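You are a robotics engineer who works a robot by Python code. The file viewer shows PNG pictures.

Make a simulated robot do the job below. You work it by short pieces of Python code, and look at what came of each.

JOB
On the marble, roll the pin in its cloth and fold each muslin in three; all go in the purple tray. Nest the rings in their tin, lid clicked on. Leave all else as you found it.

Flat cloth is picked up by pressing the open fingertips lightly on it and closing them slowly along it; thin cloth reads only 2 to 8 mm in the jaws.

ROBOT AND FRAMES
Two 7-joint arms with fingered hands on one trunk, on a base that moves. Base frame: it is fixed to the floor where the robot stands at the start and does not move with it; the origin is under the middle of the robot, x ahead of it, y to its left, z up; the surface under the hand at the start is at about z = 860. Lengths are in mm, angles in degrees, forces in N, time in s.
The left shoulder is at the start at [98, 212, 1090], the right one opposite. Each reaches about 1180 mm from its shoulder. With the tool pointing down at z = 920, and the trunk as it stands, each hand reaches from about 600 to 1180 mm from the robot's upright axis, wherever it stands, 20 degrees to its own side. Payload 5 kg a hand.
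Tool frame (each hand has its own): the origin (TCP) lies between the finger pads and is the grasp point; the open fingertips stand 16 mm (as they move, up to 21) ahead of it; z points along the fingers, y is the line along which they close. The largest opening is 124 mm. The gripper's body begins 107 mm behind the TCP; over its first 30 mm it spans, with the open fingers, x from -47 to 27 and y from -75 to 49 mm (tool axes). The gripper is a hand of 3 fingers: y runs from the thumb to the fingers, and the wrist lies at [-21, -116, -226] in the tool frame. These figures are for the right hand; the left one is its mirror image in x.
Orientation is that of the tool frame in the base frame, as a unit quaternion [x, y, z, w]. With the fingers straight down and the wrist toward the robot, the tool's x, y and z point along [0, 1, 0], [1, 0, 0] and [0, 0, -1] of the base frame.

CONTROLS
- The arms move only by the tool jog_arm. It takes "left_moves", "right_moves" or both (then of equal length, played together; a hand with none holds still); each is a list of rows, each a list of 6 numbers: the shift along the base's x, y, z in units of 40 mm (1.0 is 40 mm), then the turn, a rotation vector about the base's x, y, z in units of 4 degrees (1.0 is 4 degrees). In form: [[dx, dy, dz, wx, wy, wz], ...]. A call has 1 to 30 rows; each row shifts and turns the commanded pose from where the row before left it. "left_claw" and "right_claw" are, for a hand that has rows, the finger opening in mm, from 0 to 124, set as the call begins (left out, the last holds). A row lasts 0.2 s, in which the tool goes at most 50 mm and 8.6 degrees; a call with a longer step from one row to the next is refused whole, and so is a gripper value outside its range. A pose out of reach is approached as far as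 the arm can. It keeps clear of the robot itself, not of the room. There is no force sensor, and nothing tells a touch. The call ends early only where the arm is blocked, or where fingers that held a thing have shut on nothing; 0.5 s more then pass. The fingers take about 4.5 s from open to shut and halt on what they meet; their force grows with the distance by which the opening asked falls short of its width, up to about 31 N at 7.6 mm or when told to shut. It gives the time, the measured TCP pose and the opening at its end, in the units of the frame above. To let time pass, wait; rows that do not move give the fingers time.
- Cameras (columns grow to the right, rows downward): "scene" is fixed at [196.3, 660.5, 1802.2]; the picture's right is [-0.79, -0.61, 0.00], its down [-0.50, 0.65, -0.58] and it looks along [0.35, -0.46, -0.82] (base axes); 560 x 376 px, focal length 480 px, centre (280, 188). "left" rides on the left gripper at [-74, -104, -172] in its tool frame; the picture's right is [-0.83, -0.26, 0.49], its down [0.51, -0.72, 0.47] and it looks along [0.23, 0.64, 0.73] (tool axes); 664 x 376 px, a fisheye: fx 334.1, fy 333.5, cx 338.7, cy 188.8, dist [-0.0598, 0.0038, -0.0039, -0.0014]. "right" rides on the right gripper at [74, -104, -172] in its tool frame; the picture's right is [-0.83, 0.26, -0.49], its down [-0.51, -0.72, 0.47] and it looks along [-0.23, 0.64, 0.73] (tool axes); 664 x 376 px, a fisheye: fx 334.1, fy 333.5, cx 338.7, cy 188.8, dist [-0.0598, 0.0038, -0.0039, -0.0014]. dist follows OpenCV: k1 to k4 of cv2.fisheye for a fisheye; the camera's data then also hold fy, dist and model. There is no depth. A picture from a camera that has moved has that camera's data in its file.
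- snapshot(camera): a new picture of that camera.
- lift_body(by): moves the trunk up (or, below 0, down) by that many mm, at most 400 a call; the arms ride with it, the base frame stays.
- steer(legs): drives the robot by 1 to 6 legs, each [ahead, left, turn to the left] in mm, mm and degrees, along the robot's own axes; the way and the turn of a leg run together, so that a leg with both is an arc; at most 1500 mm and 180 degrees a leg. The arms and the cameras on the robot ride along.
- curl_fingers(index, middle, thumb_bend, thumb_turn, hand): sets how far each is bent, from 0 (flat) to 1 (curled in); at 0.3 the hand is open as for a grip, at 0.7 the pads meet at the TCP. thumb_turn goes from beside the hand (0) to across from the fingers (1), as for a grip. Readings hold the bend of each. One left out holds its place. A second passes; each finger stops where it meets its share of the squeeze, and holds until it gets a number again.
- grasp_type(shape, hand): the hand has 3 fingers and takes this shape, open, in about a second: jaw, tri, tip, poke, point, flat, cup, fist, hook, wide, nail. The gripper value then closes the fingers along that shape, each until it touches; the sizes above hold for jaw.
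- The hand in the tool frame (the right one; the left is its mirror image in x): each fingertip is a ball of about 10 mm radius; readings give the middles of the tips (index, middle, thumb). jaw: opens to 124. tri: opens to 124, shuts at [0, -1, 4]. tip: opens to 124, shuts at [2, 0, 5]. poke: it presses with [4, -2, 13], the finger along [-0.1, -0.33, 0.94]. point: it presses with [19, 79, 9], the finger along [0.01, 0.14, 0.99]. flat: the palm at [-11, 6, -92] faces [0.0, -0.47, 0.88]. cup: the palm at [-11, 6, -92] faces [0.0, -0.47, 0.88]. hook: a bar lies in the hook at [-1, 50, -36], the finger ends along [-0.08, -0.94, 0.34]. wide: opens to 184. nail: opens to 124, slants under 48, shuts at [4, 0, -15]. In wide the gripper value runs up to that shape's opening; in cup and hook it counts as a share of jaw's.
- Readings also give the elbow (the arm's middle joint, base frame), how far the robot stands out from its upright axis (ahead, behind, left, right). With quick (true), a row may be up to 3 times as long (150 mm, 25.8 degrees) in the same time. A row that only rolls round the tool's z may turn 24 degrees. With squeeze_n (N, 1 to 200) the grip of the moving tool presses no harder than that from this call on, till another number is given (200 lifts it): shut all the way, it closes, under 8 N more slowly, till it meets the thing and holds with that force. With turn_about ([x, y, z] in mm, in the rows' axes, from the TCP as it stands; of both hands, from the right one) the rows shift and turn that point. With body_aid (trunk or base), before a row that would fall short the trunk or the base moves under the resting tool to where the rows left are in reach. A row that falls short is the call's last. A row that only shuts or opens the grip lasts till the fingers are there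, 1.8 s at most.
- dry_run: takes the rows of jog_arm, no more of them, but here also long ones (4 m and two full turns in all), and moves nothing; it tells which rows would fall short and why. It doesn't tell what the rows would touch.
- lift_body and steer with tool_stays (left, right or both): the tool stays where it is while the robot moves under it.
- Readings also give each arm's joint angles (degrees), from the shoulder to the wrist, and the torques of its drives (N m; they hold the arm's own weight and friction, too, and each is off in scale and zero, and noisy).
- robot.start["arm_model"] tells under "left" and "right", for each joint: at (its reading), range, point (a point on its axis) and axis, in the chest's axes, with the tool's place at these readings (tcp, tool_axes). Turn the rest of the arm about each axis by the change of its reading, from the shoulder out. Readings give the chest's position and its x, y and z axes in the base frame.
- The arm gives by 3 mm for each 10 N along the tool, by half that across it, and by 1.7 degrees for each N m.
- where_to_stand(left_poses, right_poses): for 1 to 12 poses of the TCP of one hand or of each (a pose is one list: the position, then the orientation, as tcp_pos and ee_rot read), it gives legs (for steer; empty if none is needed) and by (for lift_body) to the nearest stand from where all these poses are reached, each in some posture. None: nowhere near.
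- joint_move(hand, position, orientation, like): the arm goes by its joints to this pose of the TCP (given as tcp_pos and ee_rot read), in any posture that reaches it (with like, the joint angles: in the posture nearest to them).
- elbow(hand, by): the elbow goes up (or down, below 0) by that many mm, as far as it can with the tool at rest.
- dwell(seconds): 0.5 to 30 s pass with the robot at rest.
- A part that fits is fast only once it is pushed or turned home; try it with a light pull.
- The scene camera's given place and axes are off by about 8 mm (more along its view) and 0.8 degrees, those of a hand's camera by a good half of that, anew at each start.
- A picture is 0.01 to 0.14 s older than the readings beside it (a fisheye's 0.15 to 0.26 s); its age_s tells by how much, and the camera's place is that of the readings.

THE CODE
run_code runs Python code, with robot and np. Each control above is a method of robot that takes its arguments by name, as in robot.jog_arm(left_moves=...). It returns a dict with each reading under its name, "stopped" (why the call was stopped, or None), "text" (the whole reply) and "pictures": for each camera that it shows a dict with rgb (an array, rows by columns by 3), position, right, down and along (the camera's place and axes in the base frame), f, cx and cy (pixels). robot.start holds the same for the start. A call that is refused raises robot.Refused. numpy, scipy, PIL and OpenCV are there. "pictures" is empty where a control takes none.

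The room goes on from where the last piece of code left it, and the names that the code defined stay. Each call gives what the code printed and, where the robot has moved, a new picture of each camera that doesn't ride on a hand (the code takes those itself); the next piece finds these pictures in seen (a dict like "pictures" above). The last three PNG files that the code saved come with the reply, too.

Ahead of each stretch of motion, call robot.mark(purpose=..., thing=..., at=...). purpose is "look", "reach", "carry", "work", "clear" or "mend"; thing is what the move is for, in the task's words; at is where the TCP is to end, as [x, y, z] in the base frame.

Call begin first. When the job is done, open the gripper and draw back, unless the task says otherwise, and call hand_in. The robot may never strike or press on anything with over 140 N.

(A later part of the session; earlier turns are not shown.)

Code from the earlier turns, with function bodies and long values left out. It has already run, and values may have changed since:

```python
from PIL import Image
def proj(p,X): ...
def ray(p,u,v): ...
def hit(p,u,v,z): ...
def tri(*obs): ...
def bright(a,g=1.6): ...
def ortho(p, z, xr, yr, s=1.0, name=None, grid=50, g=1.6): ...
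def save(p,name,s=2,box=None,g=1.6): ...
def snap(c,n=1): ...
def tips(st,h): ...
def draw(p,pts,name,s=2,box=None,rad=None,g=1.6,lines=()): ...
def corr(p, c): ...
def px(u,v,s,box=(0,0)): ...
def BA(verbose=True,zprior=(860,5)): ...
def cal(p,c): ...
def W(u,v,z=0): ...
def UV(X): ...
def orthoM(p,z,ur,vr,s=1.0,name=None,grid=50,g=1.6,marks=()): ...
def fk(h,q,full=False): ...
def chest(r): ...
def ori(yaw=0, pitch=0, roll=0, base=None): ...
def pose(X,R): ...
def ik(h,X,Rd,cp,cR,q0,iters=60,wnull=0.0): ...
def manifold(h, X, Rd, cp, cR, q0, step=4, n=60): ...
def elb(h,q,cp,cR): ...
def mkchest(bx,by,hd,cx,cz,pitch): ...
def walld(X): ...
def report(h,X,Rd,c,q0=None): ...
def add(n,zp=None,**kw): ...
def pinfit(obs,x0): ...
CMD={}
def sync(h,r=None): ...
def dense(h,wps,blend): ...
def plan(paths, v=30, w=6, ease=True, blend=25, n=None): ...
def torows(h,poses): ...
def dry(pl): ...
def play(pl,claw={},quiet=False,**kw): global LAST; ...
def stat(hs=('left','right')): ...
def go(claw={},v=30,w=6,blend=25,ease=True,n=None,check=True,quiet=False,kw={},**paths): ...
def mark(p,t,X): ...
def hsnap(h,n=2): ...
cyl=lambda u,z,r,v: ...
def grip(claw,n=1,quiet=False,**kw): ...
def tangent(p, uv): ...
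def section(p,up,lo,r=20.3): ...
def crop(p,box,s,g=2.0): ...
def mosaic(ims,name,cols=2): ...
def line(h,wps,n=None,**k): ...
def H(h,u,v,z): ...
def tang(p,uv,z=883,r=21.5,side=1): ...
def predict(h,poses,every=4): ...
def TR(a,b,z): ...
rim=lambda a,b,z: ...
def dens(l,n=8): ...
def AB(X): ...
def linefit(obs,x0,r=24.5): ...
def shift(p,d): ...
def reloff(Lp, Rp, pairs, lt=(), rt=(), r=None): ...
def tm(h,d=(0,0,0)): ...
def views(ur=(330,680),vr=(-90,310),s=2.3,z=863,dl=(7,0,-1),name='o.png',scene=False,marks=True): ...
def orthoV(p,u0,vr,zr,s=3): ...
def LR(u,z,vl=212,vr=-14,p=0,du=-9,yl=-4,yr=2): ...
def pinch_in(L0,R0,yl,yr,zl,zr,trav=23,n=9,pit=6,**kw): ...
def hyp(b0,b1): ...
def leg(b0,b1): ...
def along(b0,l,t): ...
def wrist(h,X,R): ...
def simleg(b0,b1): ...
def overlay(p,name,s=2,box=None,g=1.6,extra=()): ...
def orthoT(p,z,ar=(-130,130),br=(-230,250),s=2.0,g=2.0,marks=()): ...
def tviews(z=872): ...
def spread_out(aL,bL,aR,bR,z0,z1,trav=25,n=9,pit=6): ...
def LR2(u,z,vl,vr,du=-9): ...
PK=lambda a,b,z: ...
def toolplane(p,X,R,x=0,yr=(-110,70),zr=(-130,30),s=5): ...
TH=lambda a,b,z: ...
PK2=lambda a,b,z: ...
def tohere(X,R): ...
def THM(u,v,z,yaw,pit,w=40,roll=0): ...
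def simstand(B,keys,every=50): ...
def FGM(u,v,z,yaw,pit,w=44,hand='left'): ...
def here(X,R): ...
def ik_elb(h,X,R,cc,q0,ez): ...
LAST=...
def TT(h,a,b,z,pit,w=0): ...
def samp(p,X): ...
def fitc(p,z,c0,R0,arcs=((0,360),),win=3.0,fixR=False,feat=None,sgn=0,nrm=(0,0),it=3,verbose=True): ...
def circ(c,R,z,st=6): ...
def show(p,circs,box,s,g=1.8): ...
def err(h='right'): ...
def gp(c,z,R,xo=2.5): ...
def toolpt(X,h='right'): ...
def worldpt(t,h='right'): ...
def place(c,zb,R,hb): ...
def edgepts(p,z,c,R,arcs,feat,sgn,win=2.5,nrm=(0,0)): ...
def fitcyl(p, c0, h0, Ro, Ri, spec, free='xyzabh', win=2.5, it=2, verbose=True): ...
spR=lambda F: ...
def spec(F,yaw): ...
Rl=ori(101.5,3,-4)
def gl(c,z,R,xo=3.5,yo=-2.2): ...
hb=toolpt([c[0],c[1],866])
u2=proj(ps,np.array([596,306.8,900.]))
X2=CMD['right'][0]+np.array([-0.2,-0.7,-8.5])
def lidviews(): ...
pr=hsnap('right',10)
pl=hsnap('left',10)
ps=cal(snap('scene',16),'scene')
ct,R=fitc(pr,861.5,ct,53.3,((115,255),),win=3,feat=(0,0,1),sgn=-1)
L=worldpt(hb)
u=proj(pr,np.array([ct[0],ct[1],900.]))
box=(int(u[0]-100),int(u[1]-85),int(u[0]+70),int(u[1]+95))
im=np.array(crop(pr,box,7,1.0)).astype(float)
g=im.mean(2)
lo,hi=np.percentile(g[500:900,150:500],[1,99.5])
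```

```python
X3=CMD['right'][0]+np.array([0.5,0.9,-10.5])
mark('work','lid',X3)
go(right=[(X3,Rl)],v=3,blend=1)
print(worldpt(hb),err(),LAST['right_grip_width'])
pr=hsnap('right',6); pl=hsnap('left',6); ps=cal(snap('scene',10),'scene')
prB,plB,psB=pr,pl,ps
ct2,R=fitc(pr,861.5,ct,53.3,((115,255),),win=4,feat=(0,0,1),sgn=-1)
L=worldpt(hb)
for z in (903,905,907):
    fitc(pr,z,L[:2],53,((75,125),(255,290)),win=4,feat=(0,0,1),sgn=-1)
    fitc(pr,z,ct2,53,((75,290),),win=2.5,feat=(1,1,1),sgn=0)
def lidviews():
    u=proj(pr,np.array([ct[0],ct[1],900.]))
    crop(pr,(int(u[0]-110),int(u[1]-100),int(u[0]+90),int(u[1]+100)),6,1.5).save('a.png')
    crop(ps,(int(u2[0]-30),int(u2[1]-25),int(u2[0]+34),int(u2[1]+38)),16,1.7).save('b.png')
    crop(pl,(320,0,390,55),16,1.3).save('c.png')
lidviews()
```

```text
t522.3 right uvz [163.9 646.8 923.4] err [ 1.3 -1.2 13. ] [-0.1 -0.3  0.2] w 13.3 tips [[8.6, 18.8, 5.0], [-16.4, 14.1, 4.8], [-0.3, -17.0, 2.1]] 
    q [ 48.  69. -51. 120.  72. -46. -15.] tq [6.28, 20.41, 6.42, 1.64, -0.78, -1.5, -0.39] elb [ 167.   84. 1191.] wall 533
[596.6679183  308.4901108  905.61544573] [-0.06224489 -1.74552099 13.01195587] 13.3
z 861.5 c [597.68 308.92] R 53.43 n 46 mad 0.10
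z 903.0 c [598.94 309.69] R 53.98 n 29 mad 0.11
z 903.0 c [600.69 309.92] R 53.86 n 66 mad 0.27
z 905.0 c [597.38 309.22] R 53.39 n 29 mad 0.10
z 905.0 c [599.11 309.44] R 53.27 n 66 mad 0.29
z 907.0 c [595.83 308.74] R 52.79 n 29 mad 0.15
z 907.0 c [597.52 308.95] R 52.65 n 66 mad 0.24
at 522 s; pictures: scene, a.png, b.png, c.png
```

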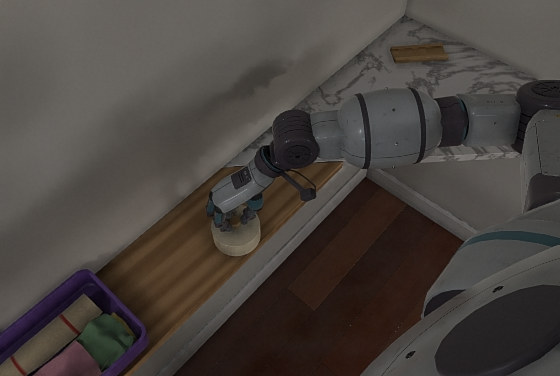

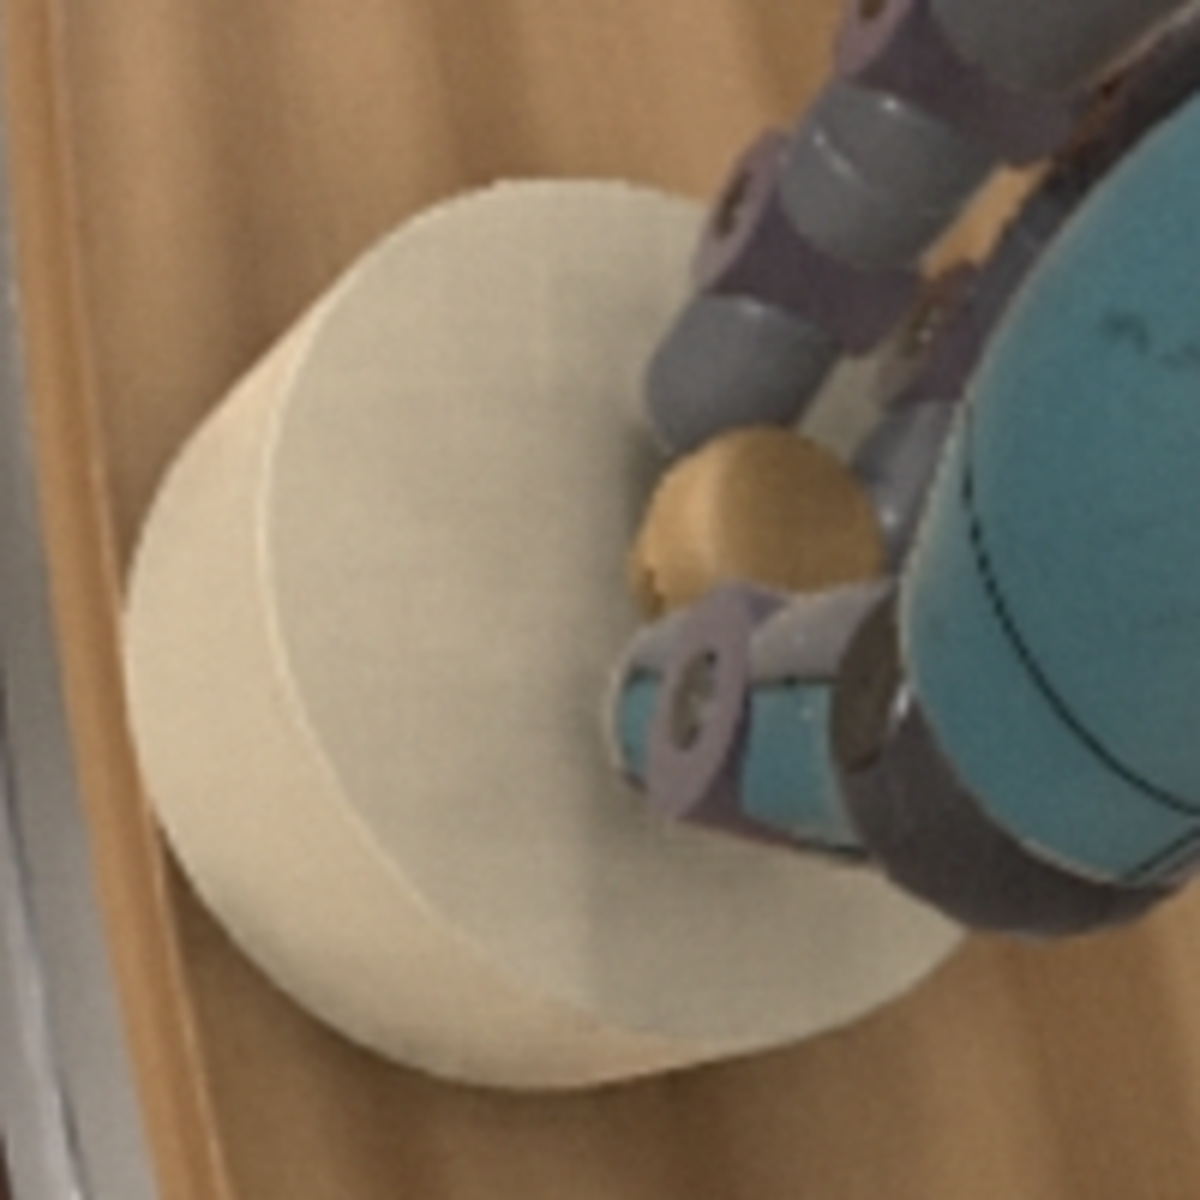

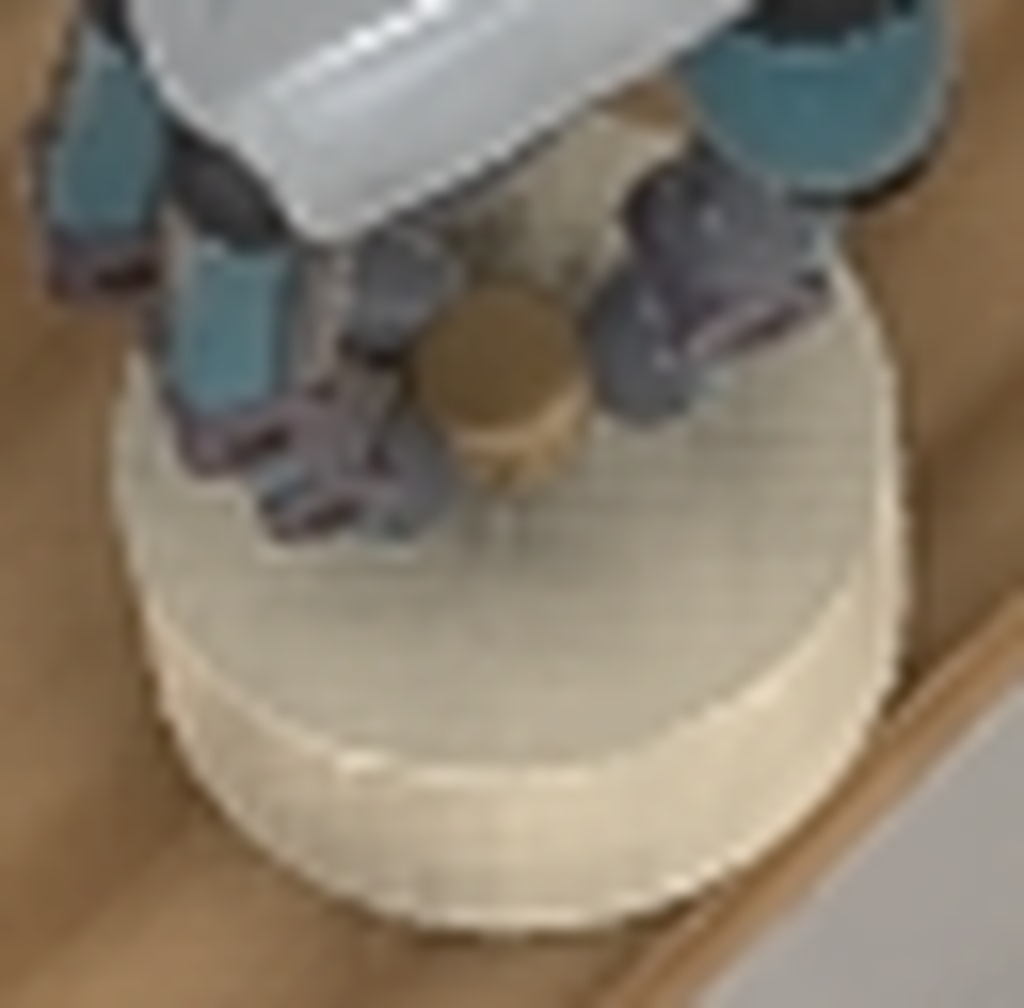

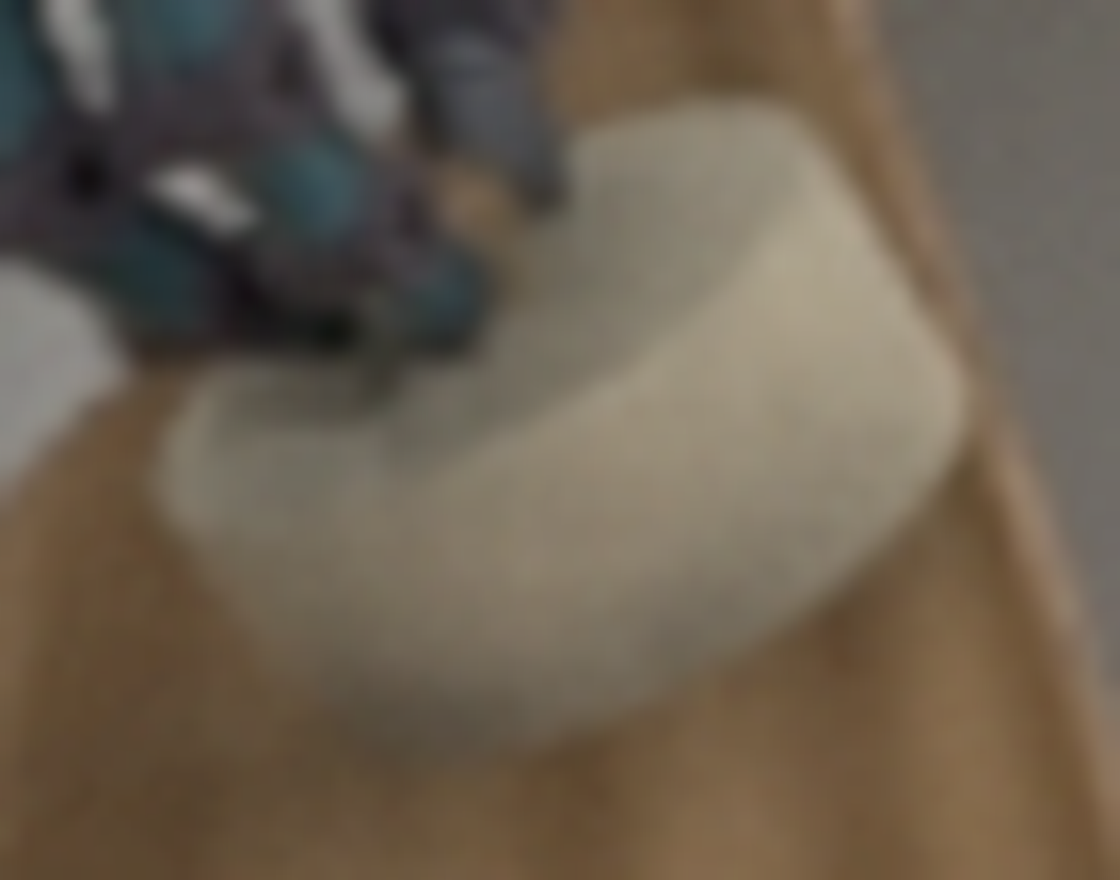

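```python
X4=CMD['right'][0].copy(); X4[2]=928.0
mark('work','lid',X4)
go(right=[(X4,Rl)],v=4,blend=1)
print(worldpt(hb),err(),LAST['right_grip_width'])
pr=hsnap('right',6); pl=hsnap('left',6); ps=cal(snap('scene',10),'scene')
L=worldpt(hb)
for z in (861.5,864,867):
    fitc(pr,z,ct2,53.3,((115,255),),win=5,feat=(0,0,1),sgn=-1)
for z in (909,911,913):
    fitc(pr,z,L[:2],53,((75,125),(255,290)),win=4,feat=(0,0,1),sgn=-1)
lidviews()
```

```text
t524.0 right uvz [164.5 646.  930.1] err [ 1.9 -2.   2.1] [-0.1 -0.   0.2] w 13.0 tips [[8.6, 18.8, 5.0], [-16.4, 14.1, 4.8], [-0.1, -18.0, 4.9]] 
    q [ 48.  69. -51. 121.  73. -46. -15.] tq [19.5, 21.96, 19.32, 7.94, 0.19, 1.52, 0.01] elb [ 168.   82. 1194.] wall 531
[596.41140231 307.54671599 912.30490017] [-0.26224489 -2.74552099  2.1       ] 13.0
z 861.5 c [601.18 308.71] R 55.02 n 46 mad 0.10
z 864.0 c [599.6  308.23] R 54.40 n 46 mad 0.10
z 867.0 c [597.74 307.66] R 53.67 n 46 mad 0.10
z 909.0 c [598.35 308.49] R 53.88 n 29 mad 0.12
z 911.0 c [596.74 307.99] R 53.28 n 29 mad 0.13
z 913.0 c [595.23 307.53] R 52.69 n 29 mad 0.11
at 524 s; pictures: scene, a.png, b.png, c.png
```

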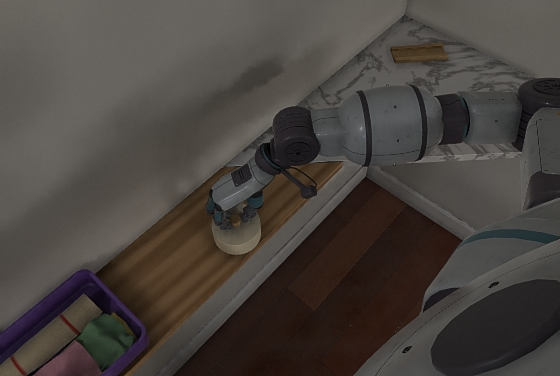

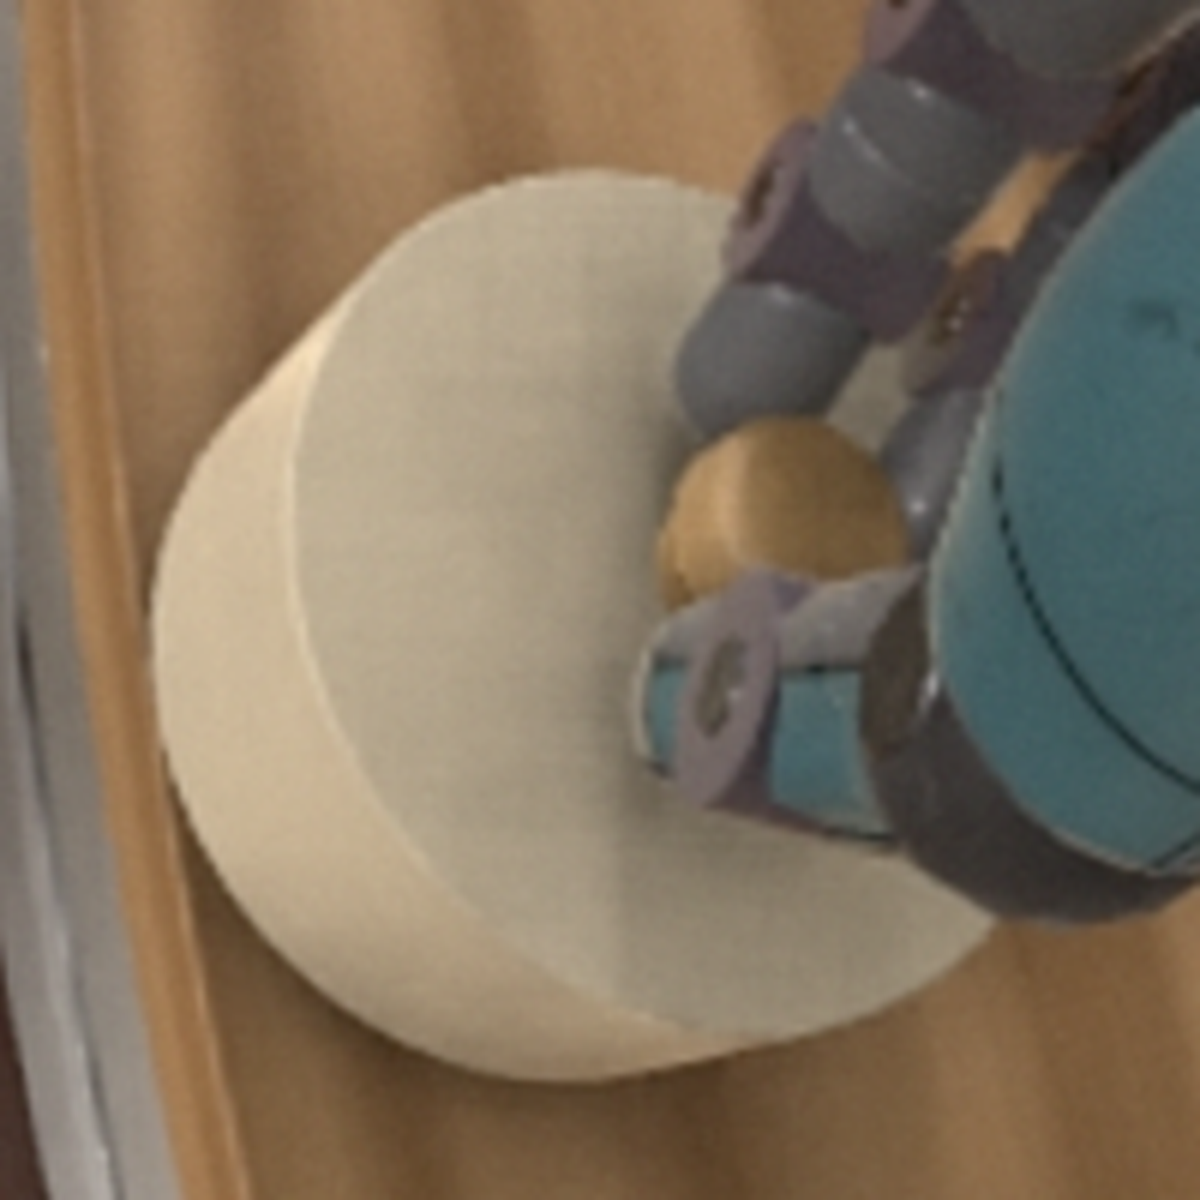

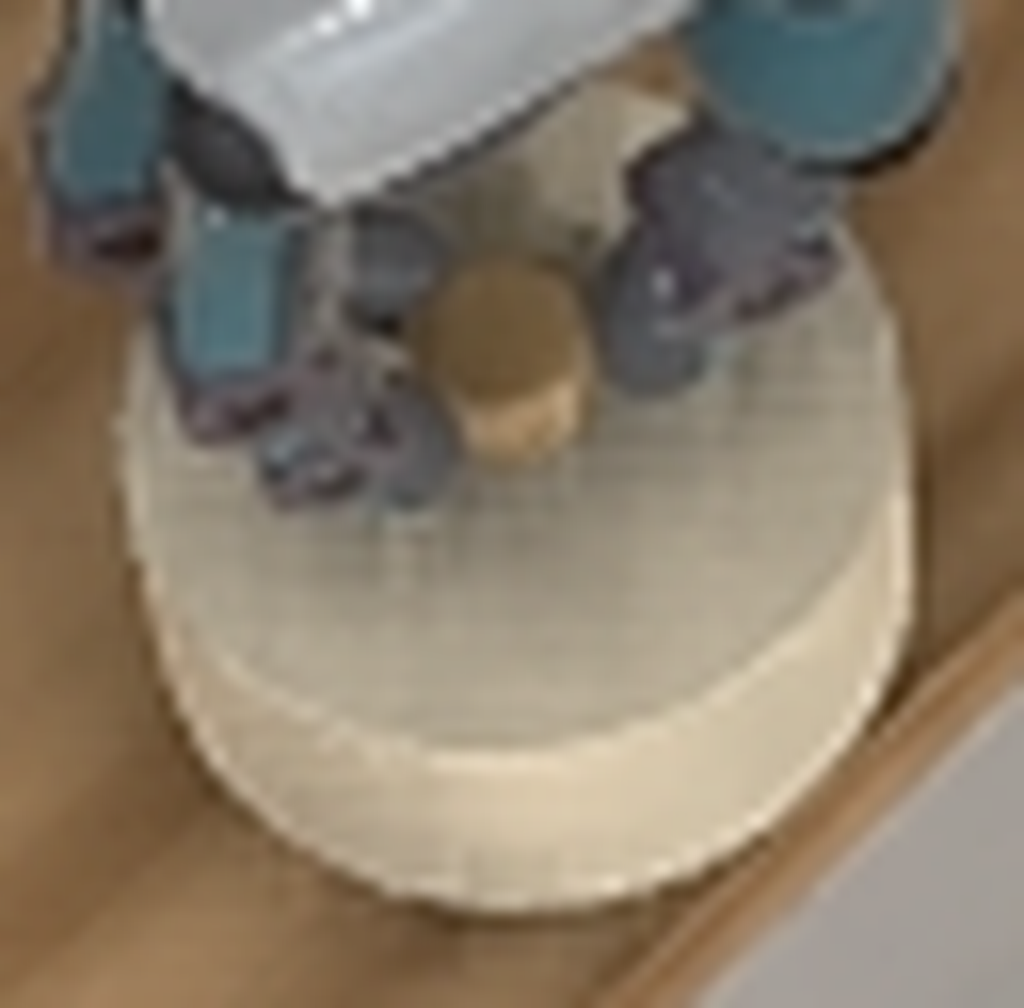

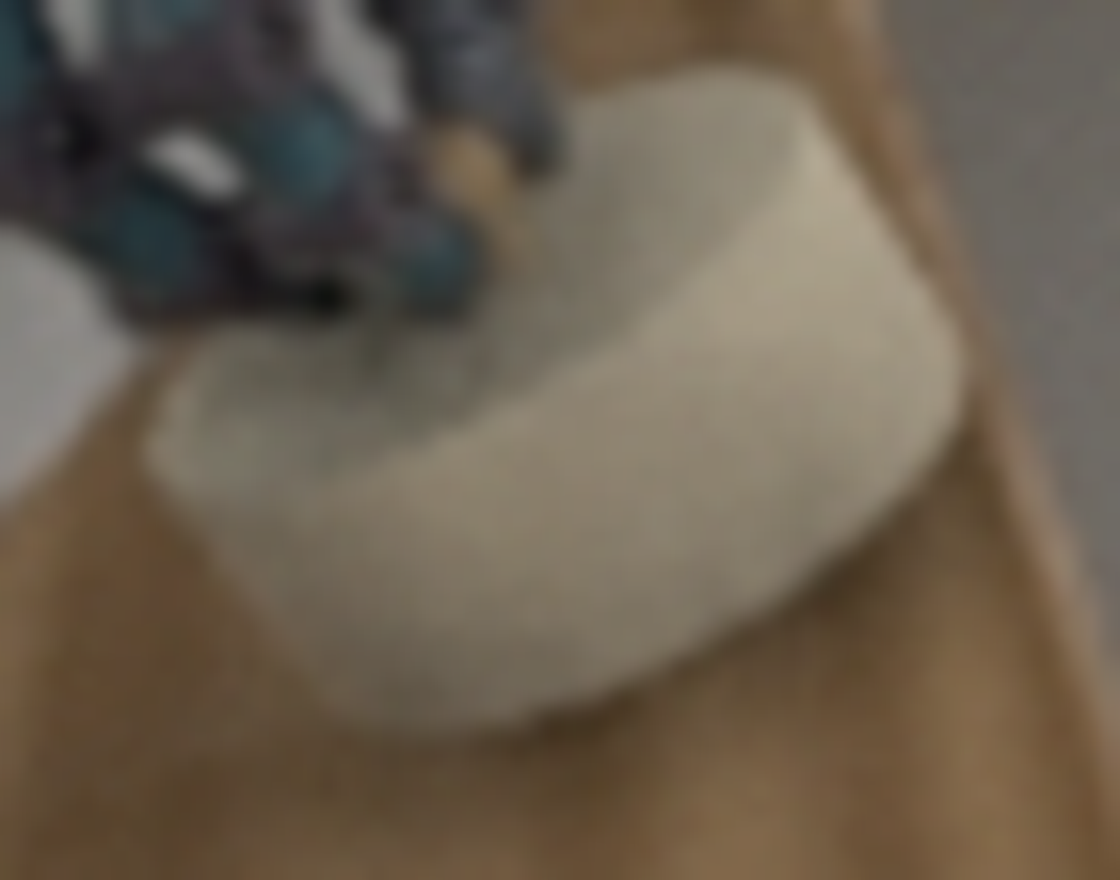

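```python
X5=CMD['right'][0]+np.array([3.5,3.0,0]); X5a=X5.copy(); X5a[2]=926.5; X5[2]=922.0
mark('carry','tin with its lid',X5)
go(right=[(X5a,Rl),(X5,Rl)],v=3,blend=1.5)
print(worldpt(hb),err(),LAST['right_grip_width'])
pr=hsnap('right',3)
fitc(pr,861.5,(600,311),53.3,((115,255),),win=5,feat=(0,0,1),sgn=-1)
```

```text
t525.5 right uvz [164.8 650.7 924.2] err [ 2.2 -1.9  2.2] [-0.1 -0.   0.2] w 13.0 tips [[8.6, 18.8, 5.0], [-16.4, 14.1, 4.8], [-0.1, -18.0, 4.9]] 
    q [ 48.  68. -51. 120.  72. -46. -15.] tq [19.64, 21.01, 19.68, 7.41, 0.26, 1.75, -0.04] elb [ 168.   87. 1188.] wall 534
[600.21140231 310.44671599 906.40490017] [ 0.03775511 -2.84552099  2.2       ] 13.0
z 861.5 c [600.86 310.51] R 53.49 n 46 mad 0.09
at 526 s; pictures: scene
```

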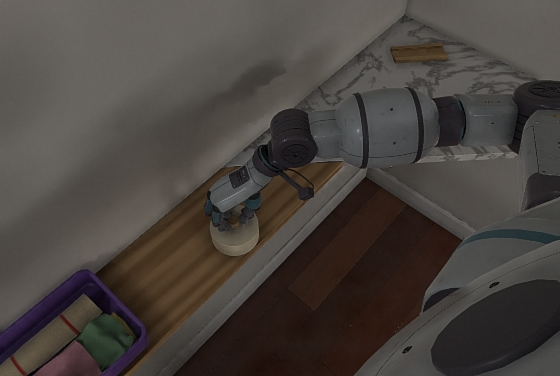

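```python
X6=CMD['right'][0].copy()
mark('clear','lid',X6+np.array([0,0,3]))
rows=[(X6+np.array([0,0,dz]),Rl) for dz in (-0.6,-0.6,0,0.8,1.6,2.4,3)]
play({'right':rows},{'right':56})
pr=hsnap('right',3); pl=hsnap('left',6); ps=cal(snap('scene',6),'scene')
fitc(pr,861.5,(600,311),53.3,((115,255),),win=5,feat=(0,0,1),sgn=-1)
crop(pr,(0,0,664,376),2,1.5).save('a.png'); crop(pl,(0,0,664,376),2.5,1.5).save('b.png')
print(LAST['left_tcp_pos'],LAST['right_tcp_pos'],LAST['left_elbow'],LAST['right_elbow'])
```

```text
t528.4 right uvz [164.3 650.4 927.1] err [ 1.6 -2.2  2.1] [-0.1 -0.   0.1] w 56.3 tips [[9.3, 37.2, 5.9], [-15.9, 38.5, 4.8], [-0.4, -39.4, 3.1]] 
    q [ 48.  68. -51. 120.  72. -47. -15.] tq [18.81, 21.44, 18.02, 7.26, 0.22, 1.39, -0.03] elb [ 168.   87. 1189.] wall 534
z 861.5 c [603.48 312.9 ] R 53.81 n 46 mad 0.10
[615.3, 909.9, 994.8] [595.2, 309.5, 927.1] [235.0, 1253.1, 1312.1] [176.9, -68.0, 1189.0]
at 528 s; pictures: scene, a.png, b.png
```

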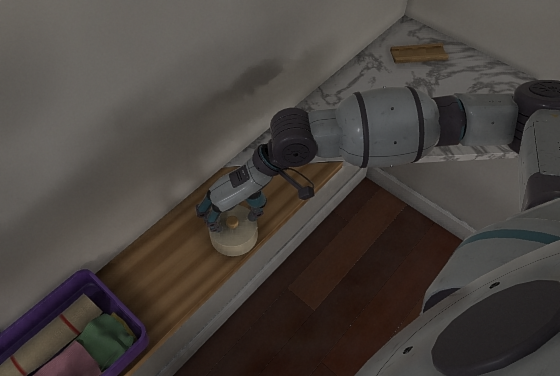

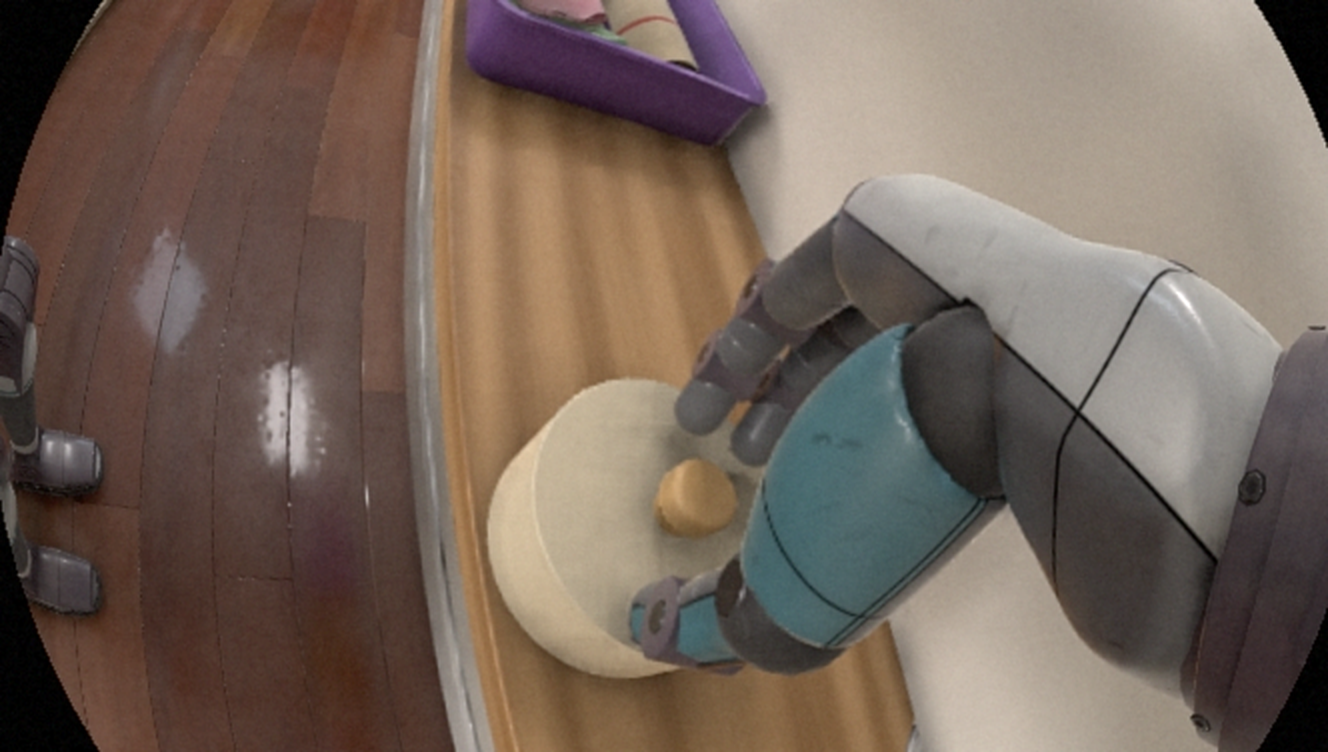

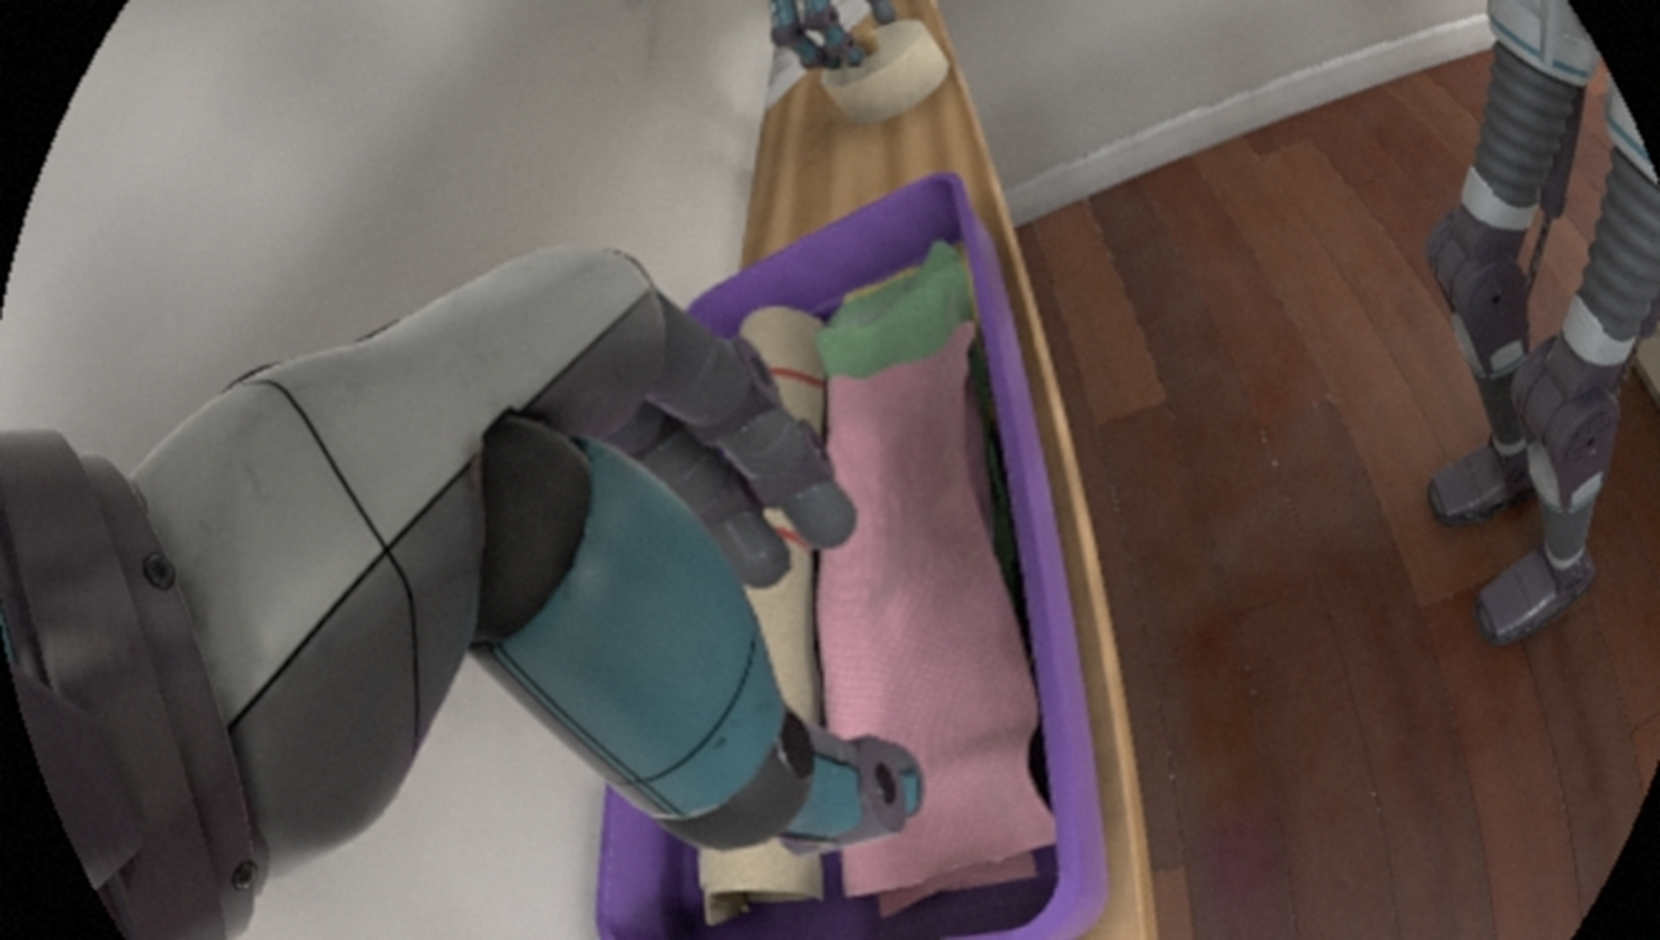

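```python
XR=CMD['right'][0].copy(); XL,RL=CMD['left'][0].copy(),CMD['left'][1]
pr_=[(XR+np.array([0,0,50]),Rl),(XR+np.array([-70,-40,135]),Rl)]
pl_=[(XL+np.array([-10,0,25]),RL),(XL+np.array([-70,15,75]),RL)]
mark('clear','tin and tray',pr_[-1][0])
r=go(right=pr_,left=pl_,v=24,blend=20)
pr=hsnap('right',4); pl=hsnap('left',6); ps=cal(snap('scene',8),'scene')
crop(pr,(0,0,664,376),2,1.5).save('a.png'); crop(pl,(0,0,664,376),2.5,1.5).save('b.png'); crop(ps,(0,0,560,376),3,1.7).save('c.png')
```

```text
t530.6 right uvz [ 148.5  572.  1061.8] err [ 2.4 -1.7  1.8] [-0.   0.   0.1] w 56.3 tips [[9.3, 37.2, 5.9], [-15.8, 37.8, 4.1], [-0.4, -39.4, 3.1]] 
    q [ 50.  85. -43. 132.  88. -47. -15.] tq [12.87, 23.06, 17.8, 3.32, 0.23, 1.28, -0.09] elb [ 145.    7. 1309.] wall 494
t530.6 left uvz [-327.9 1022.3 1070.2] err [ 3.2 -0.1  0.2] [-0.  -0.1  0.1] w 60.6 tips [[-8.9, 38.8, 4.7], [16.0, 39.2, 3.5], [0.0, -41.0, 4.1]] 
    q [ 90.  90. -83. 120. 122. -57. -60.] tq [16.41, 9.17, 13.8, -0.19, 1.09, 0.74, 0.1] elb [-846.  962. 1341.] wall 648
at 531 s; pictures: scene, a.png, b.png, c.png
```

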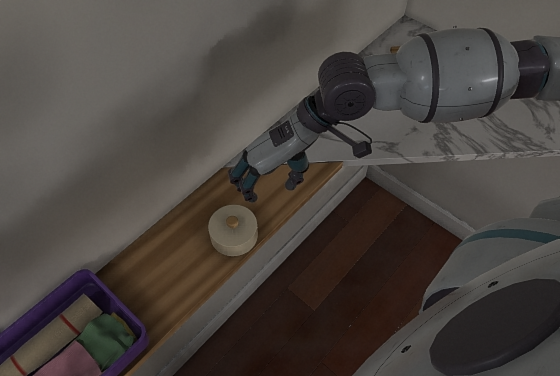

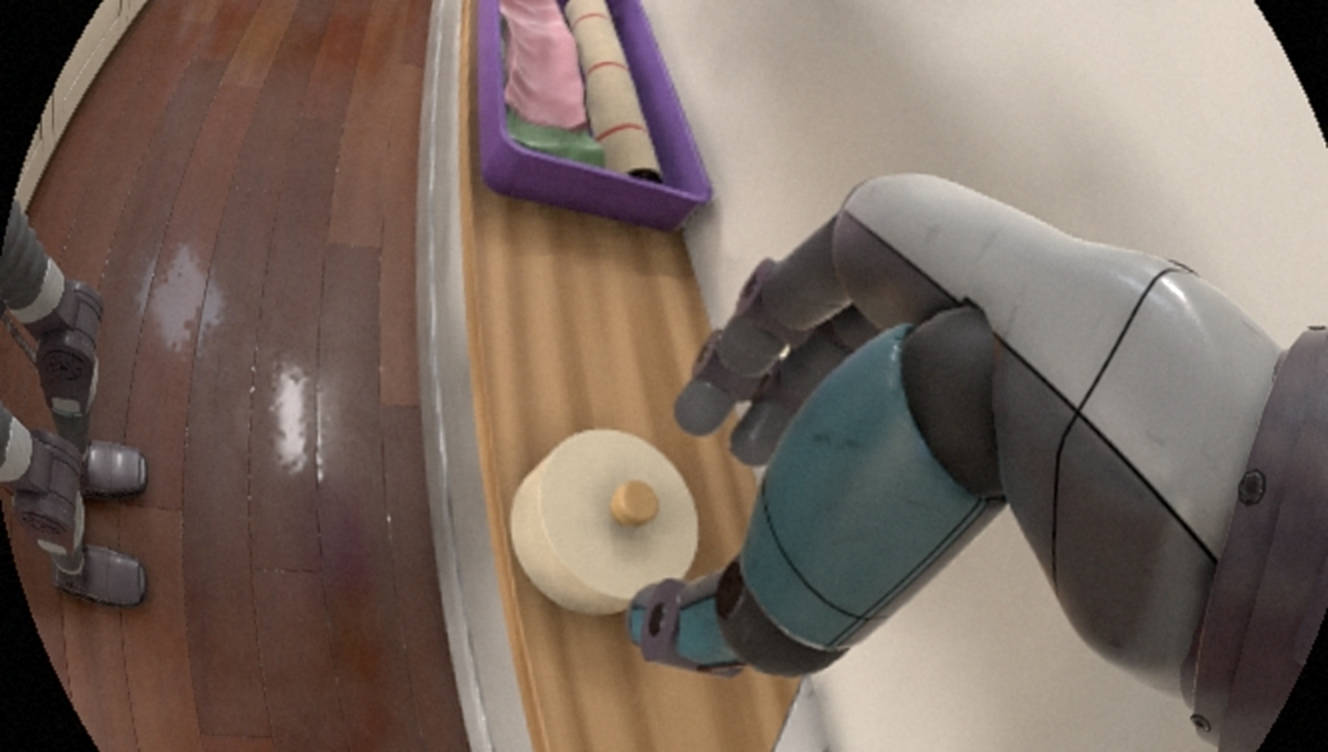

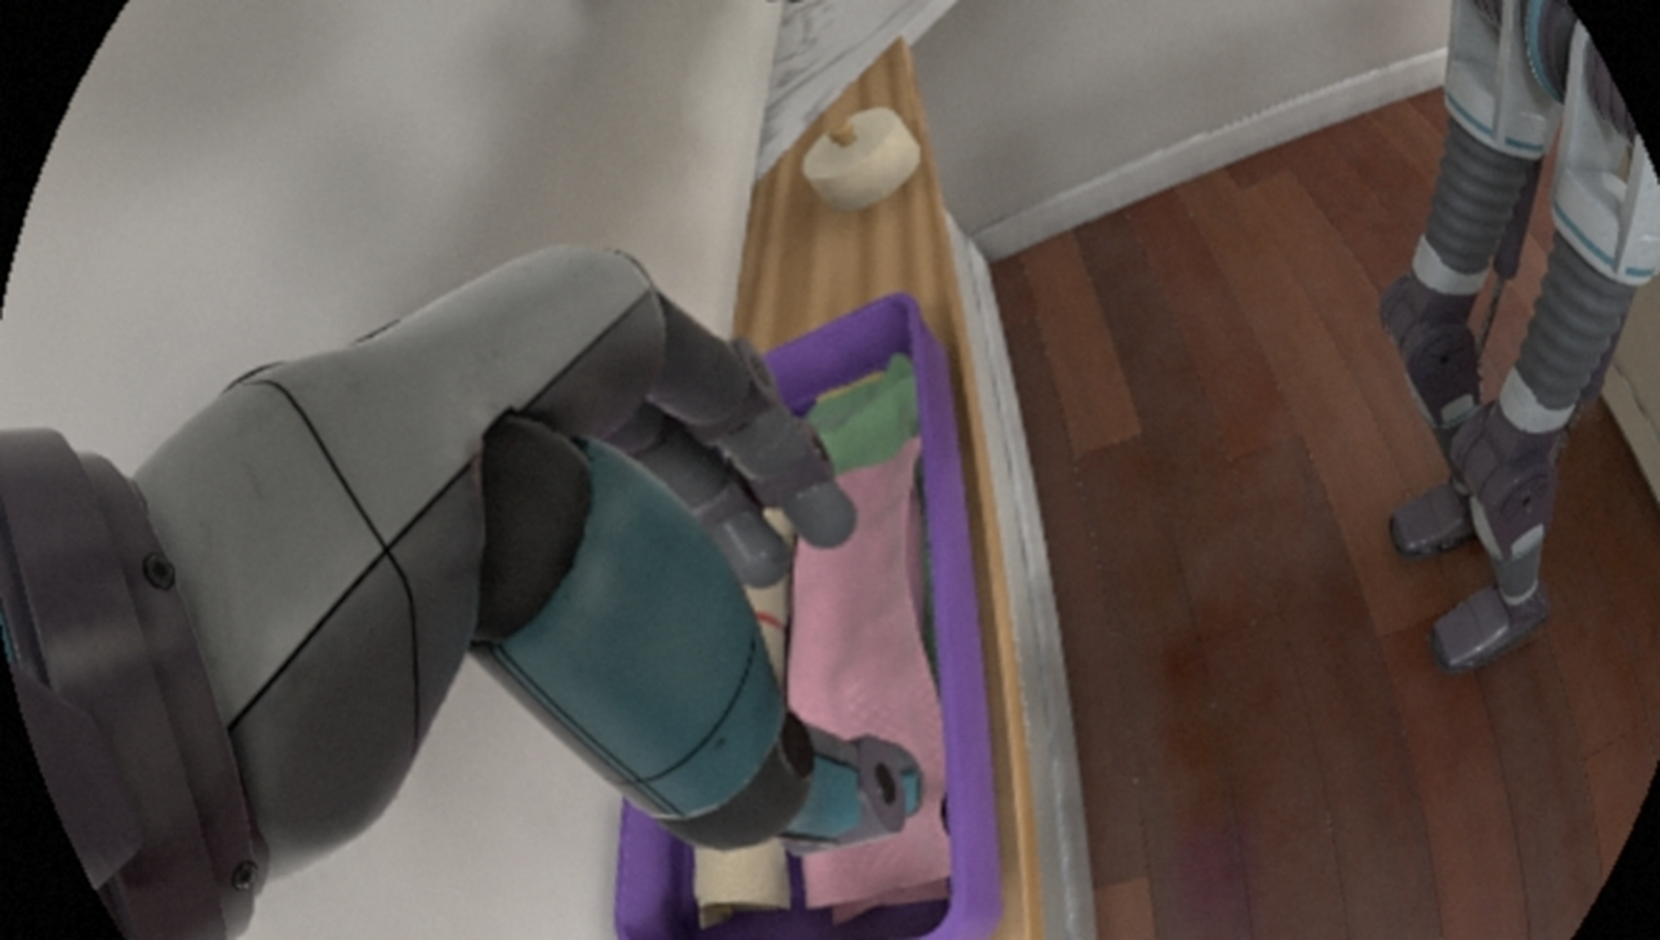

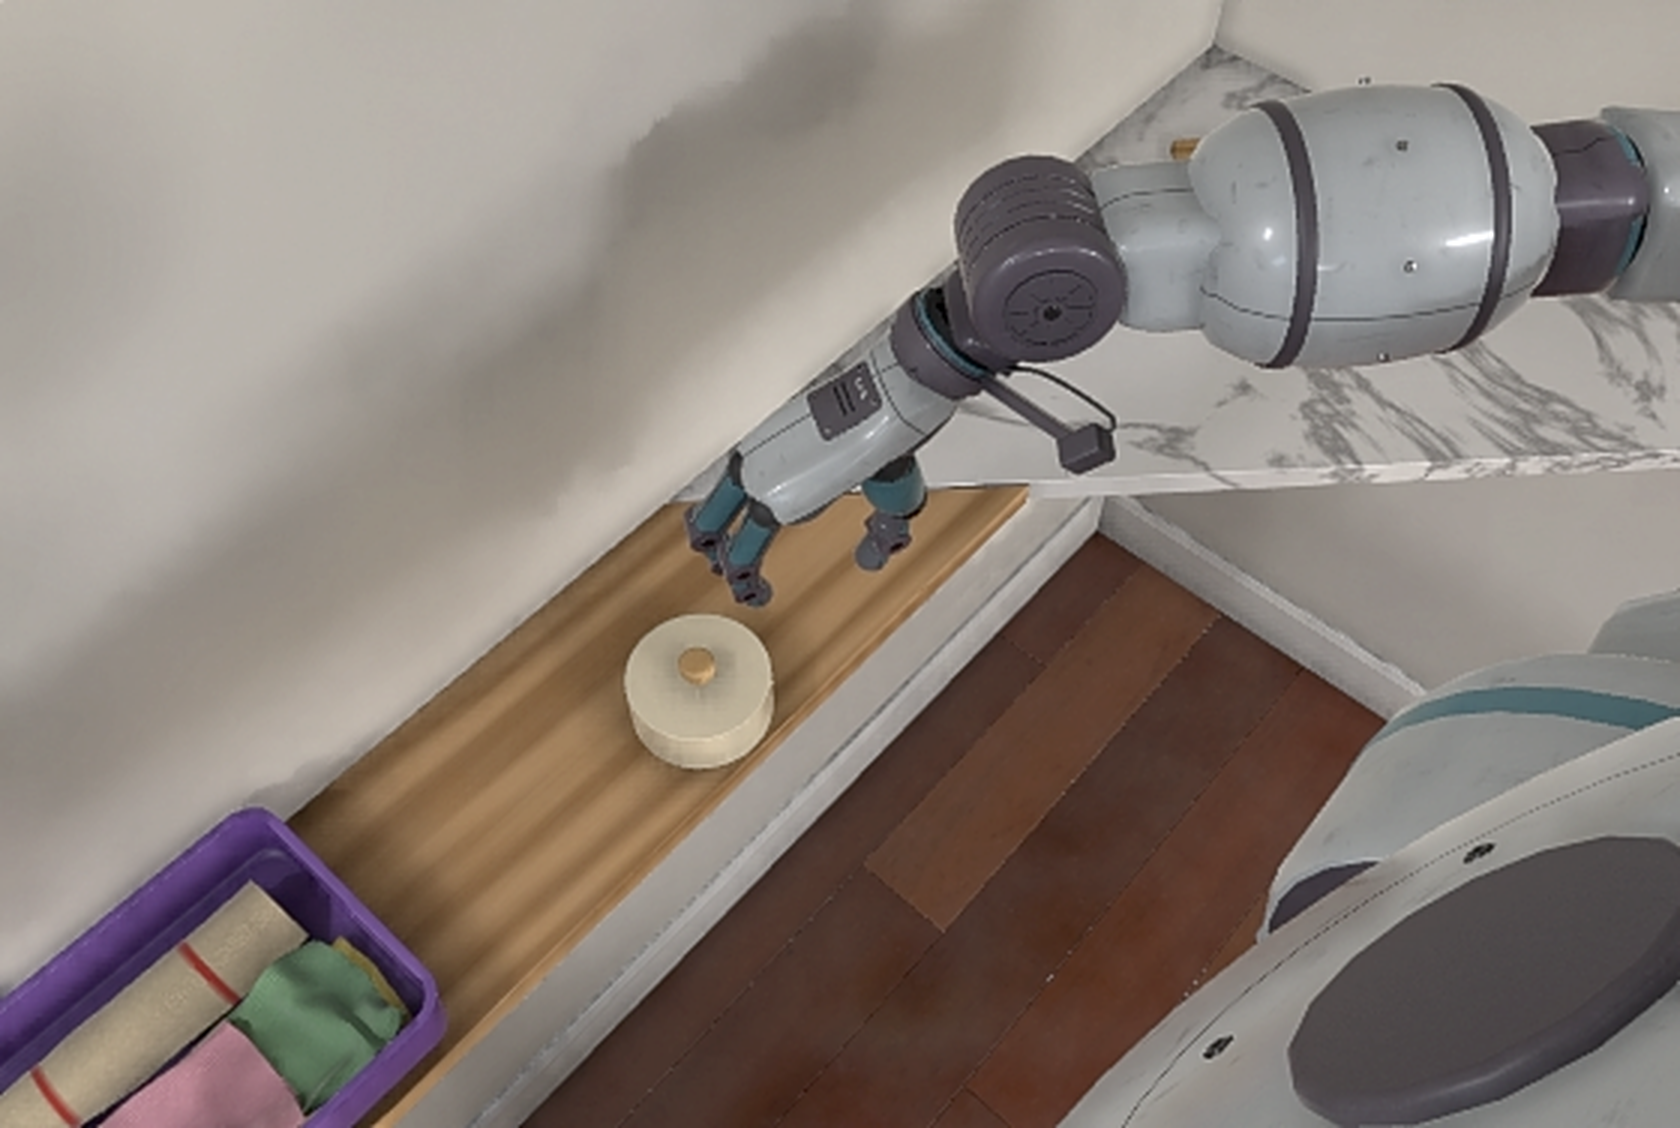

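```python
p0=robot.start['pictures']
print(list(p0))
a=crop(p0['scene'],(0,0,560,376),1.7,1.7); b=crop(psB,(0,0,560,376),1.7,1.7)
mosaic([a,b],'a.png',2)
ims=[crop(p0[k],(0,0,664,376),1.4,1.5) for k in ('left','right') if k in p0]
if ims: mosaic(ims,'b.png',2)
```

```text
['scene', 'right', 'left']
at 531 s; pictures: a.png, b.png
```

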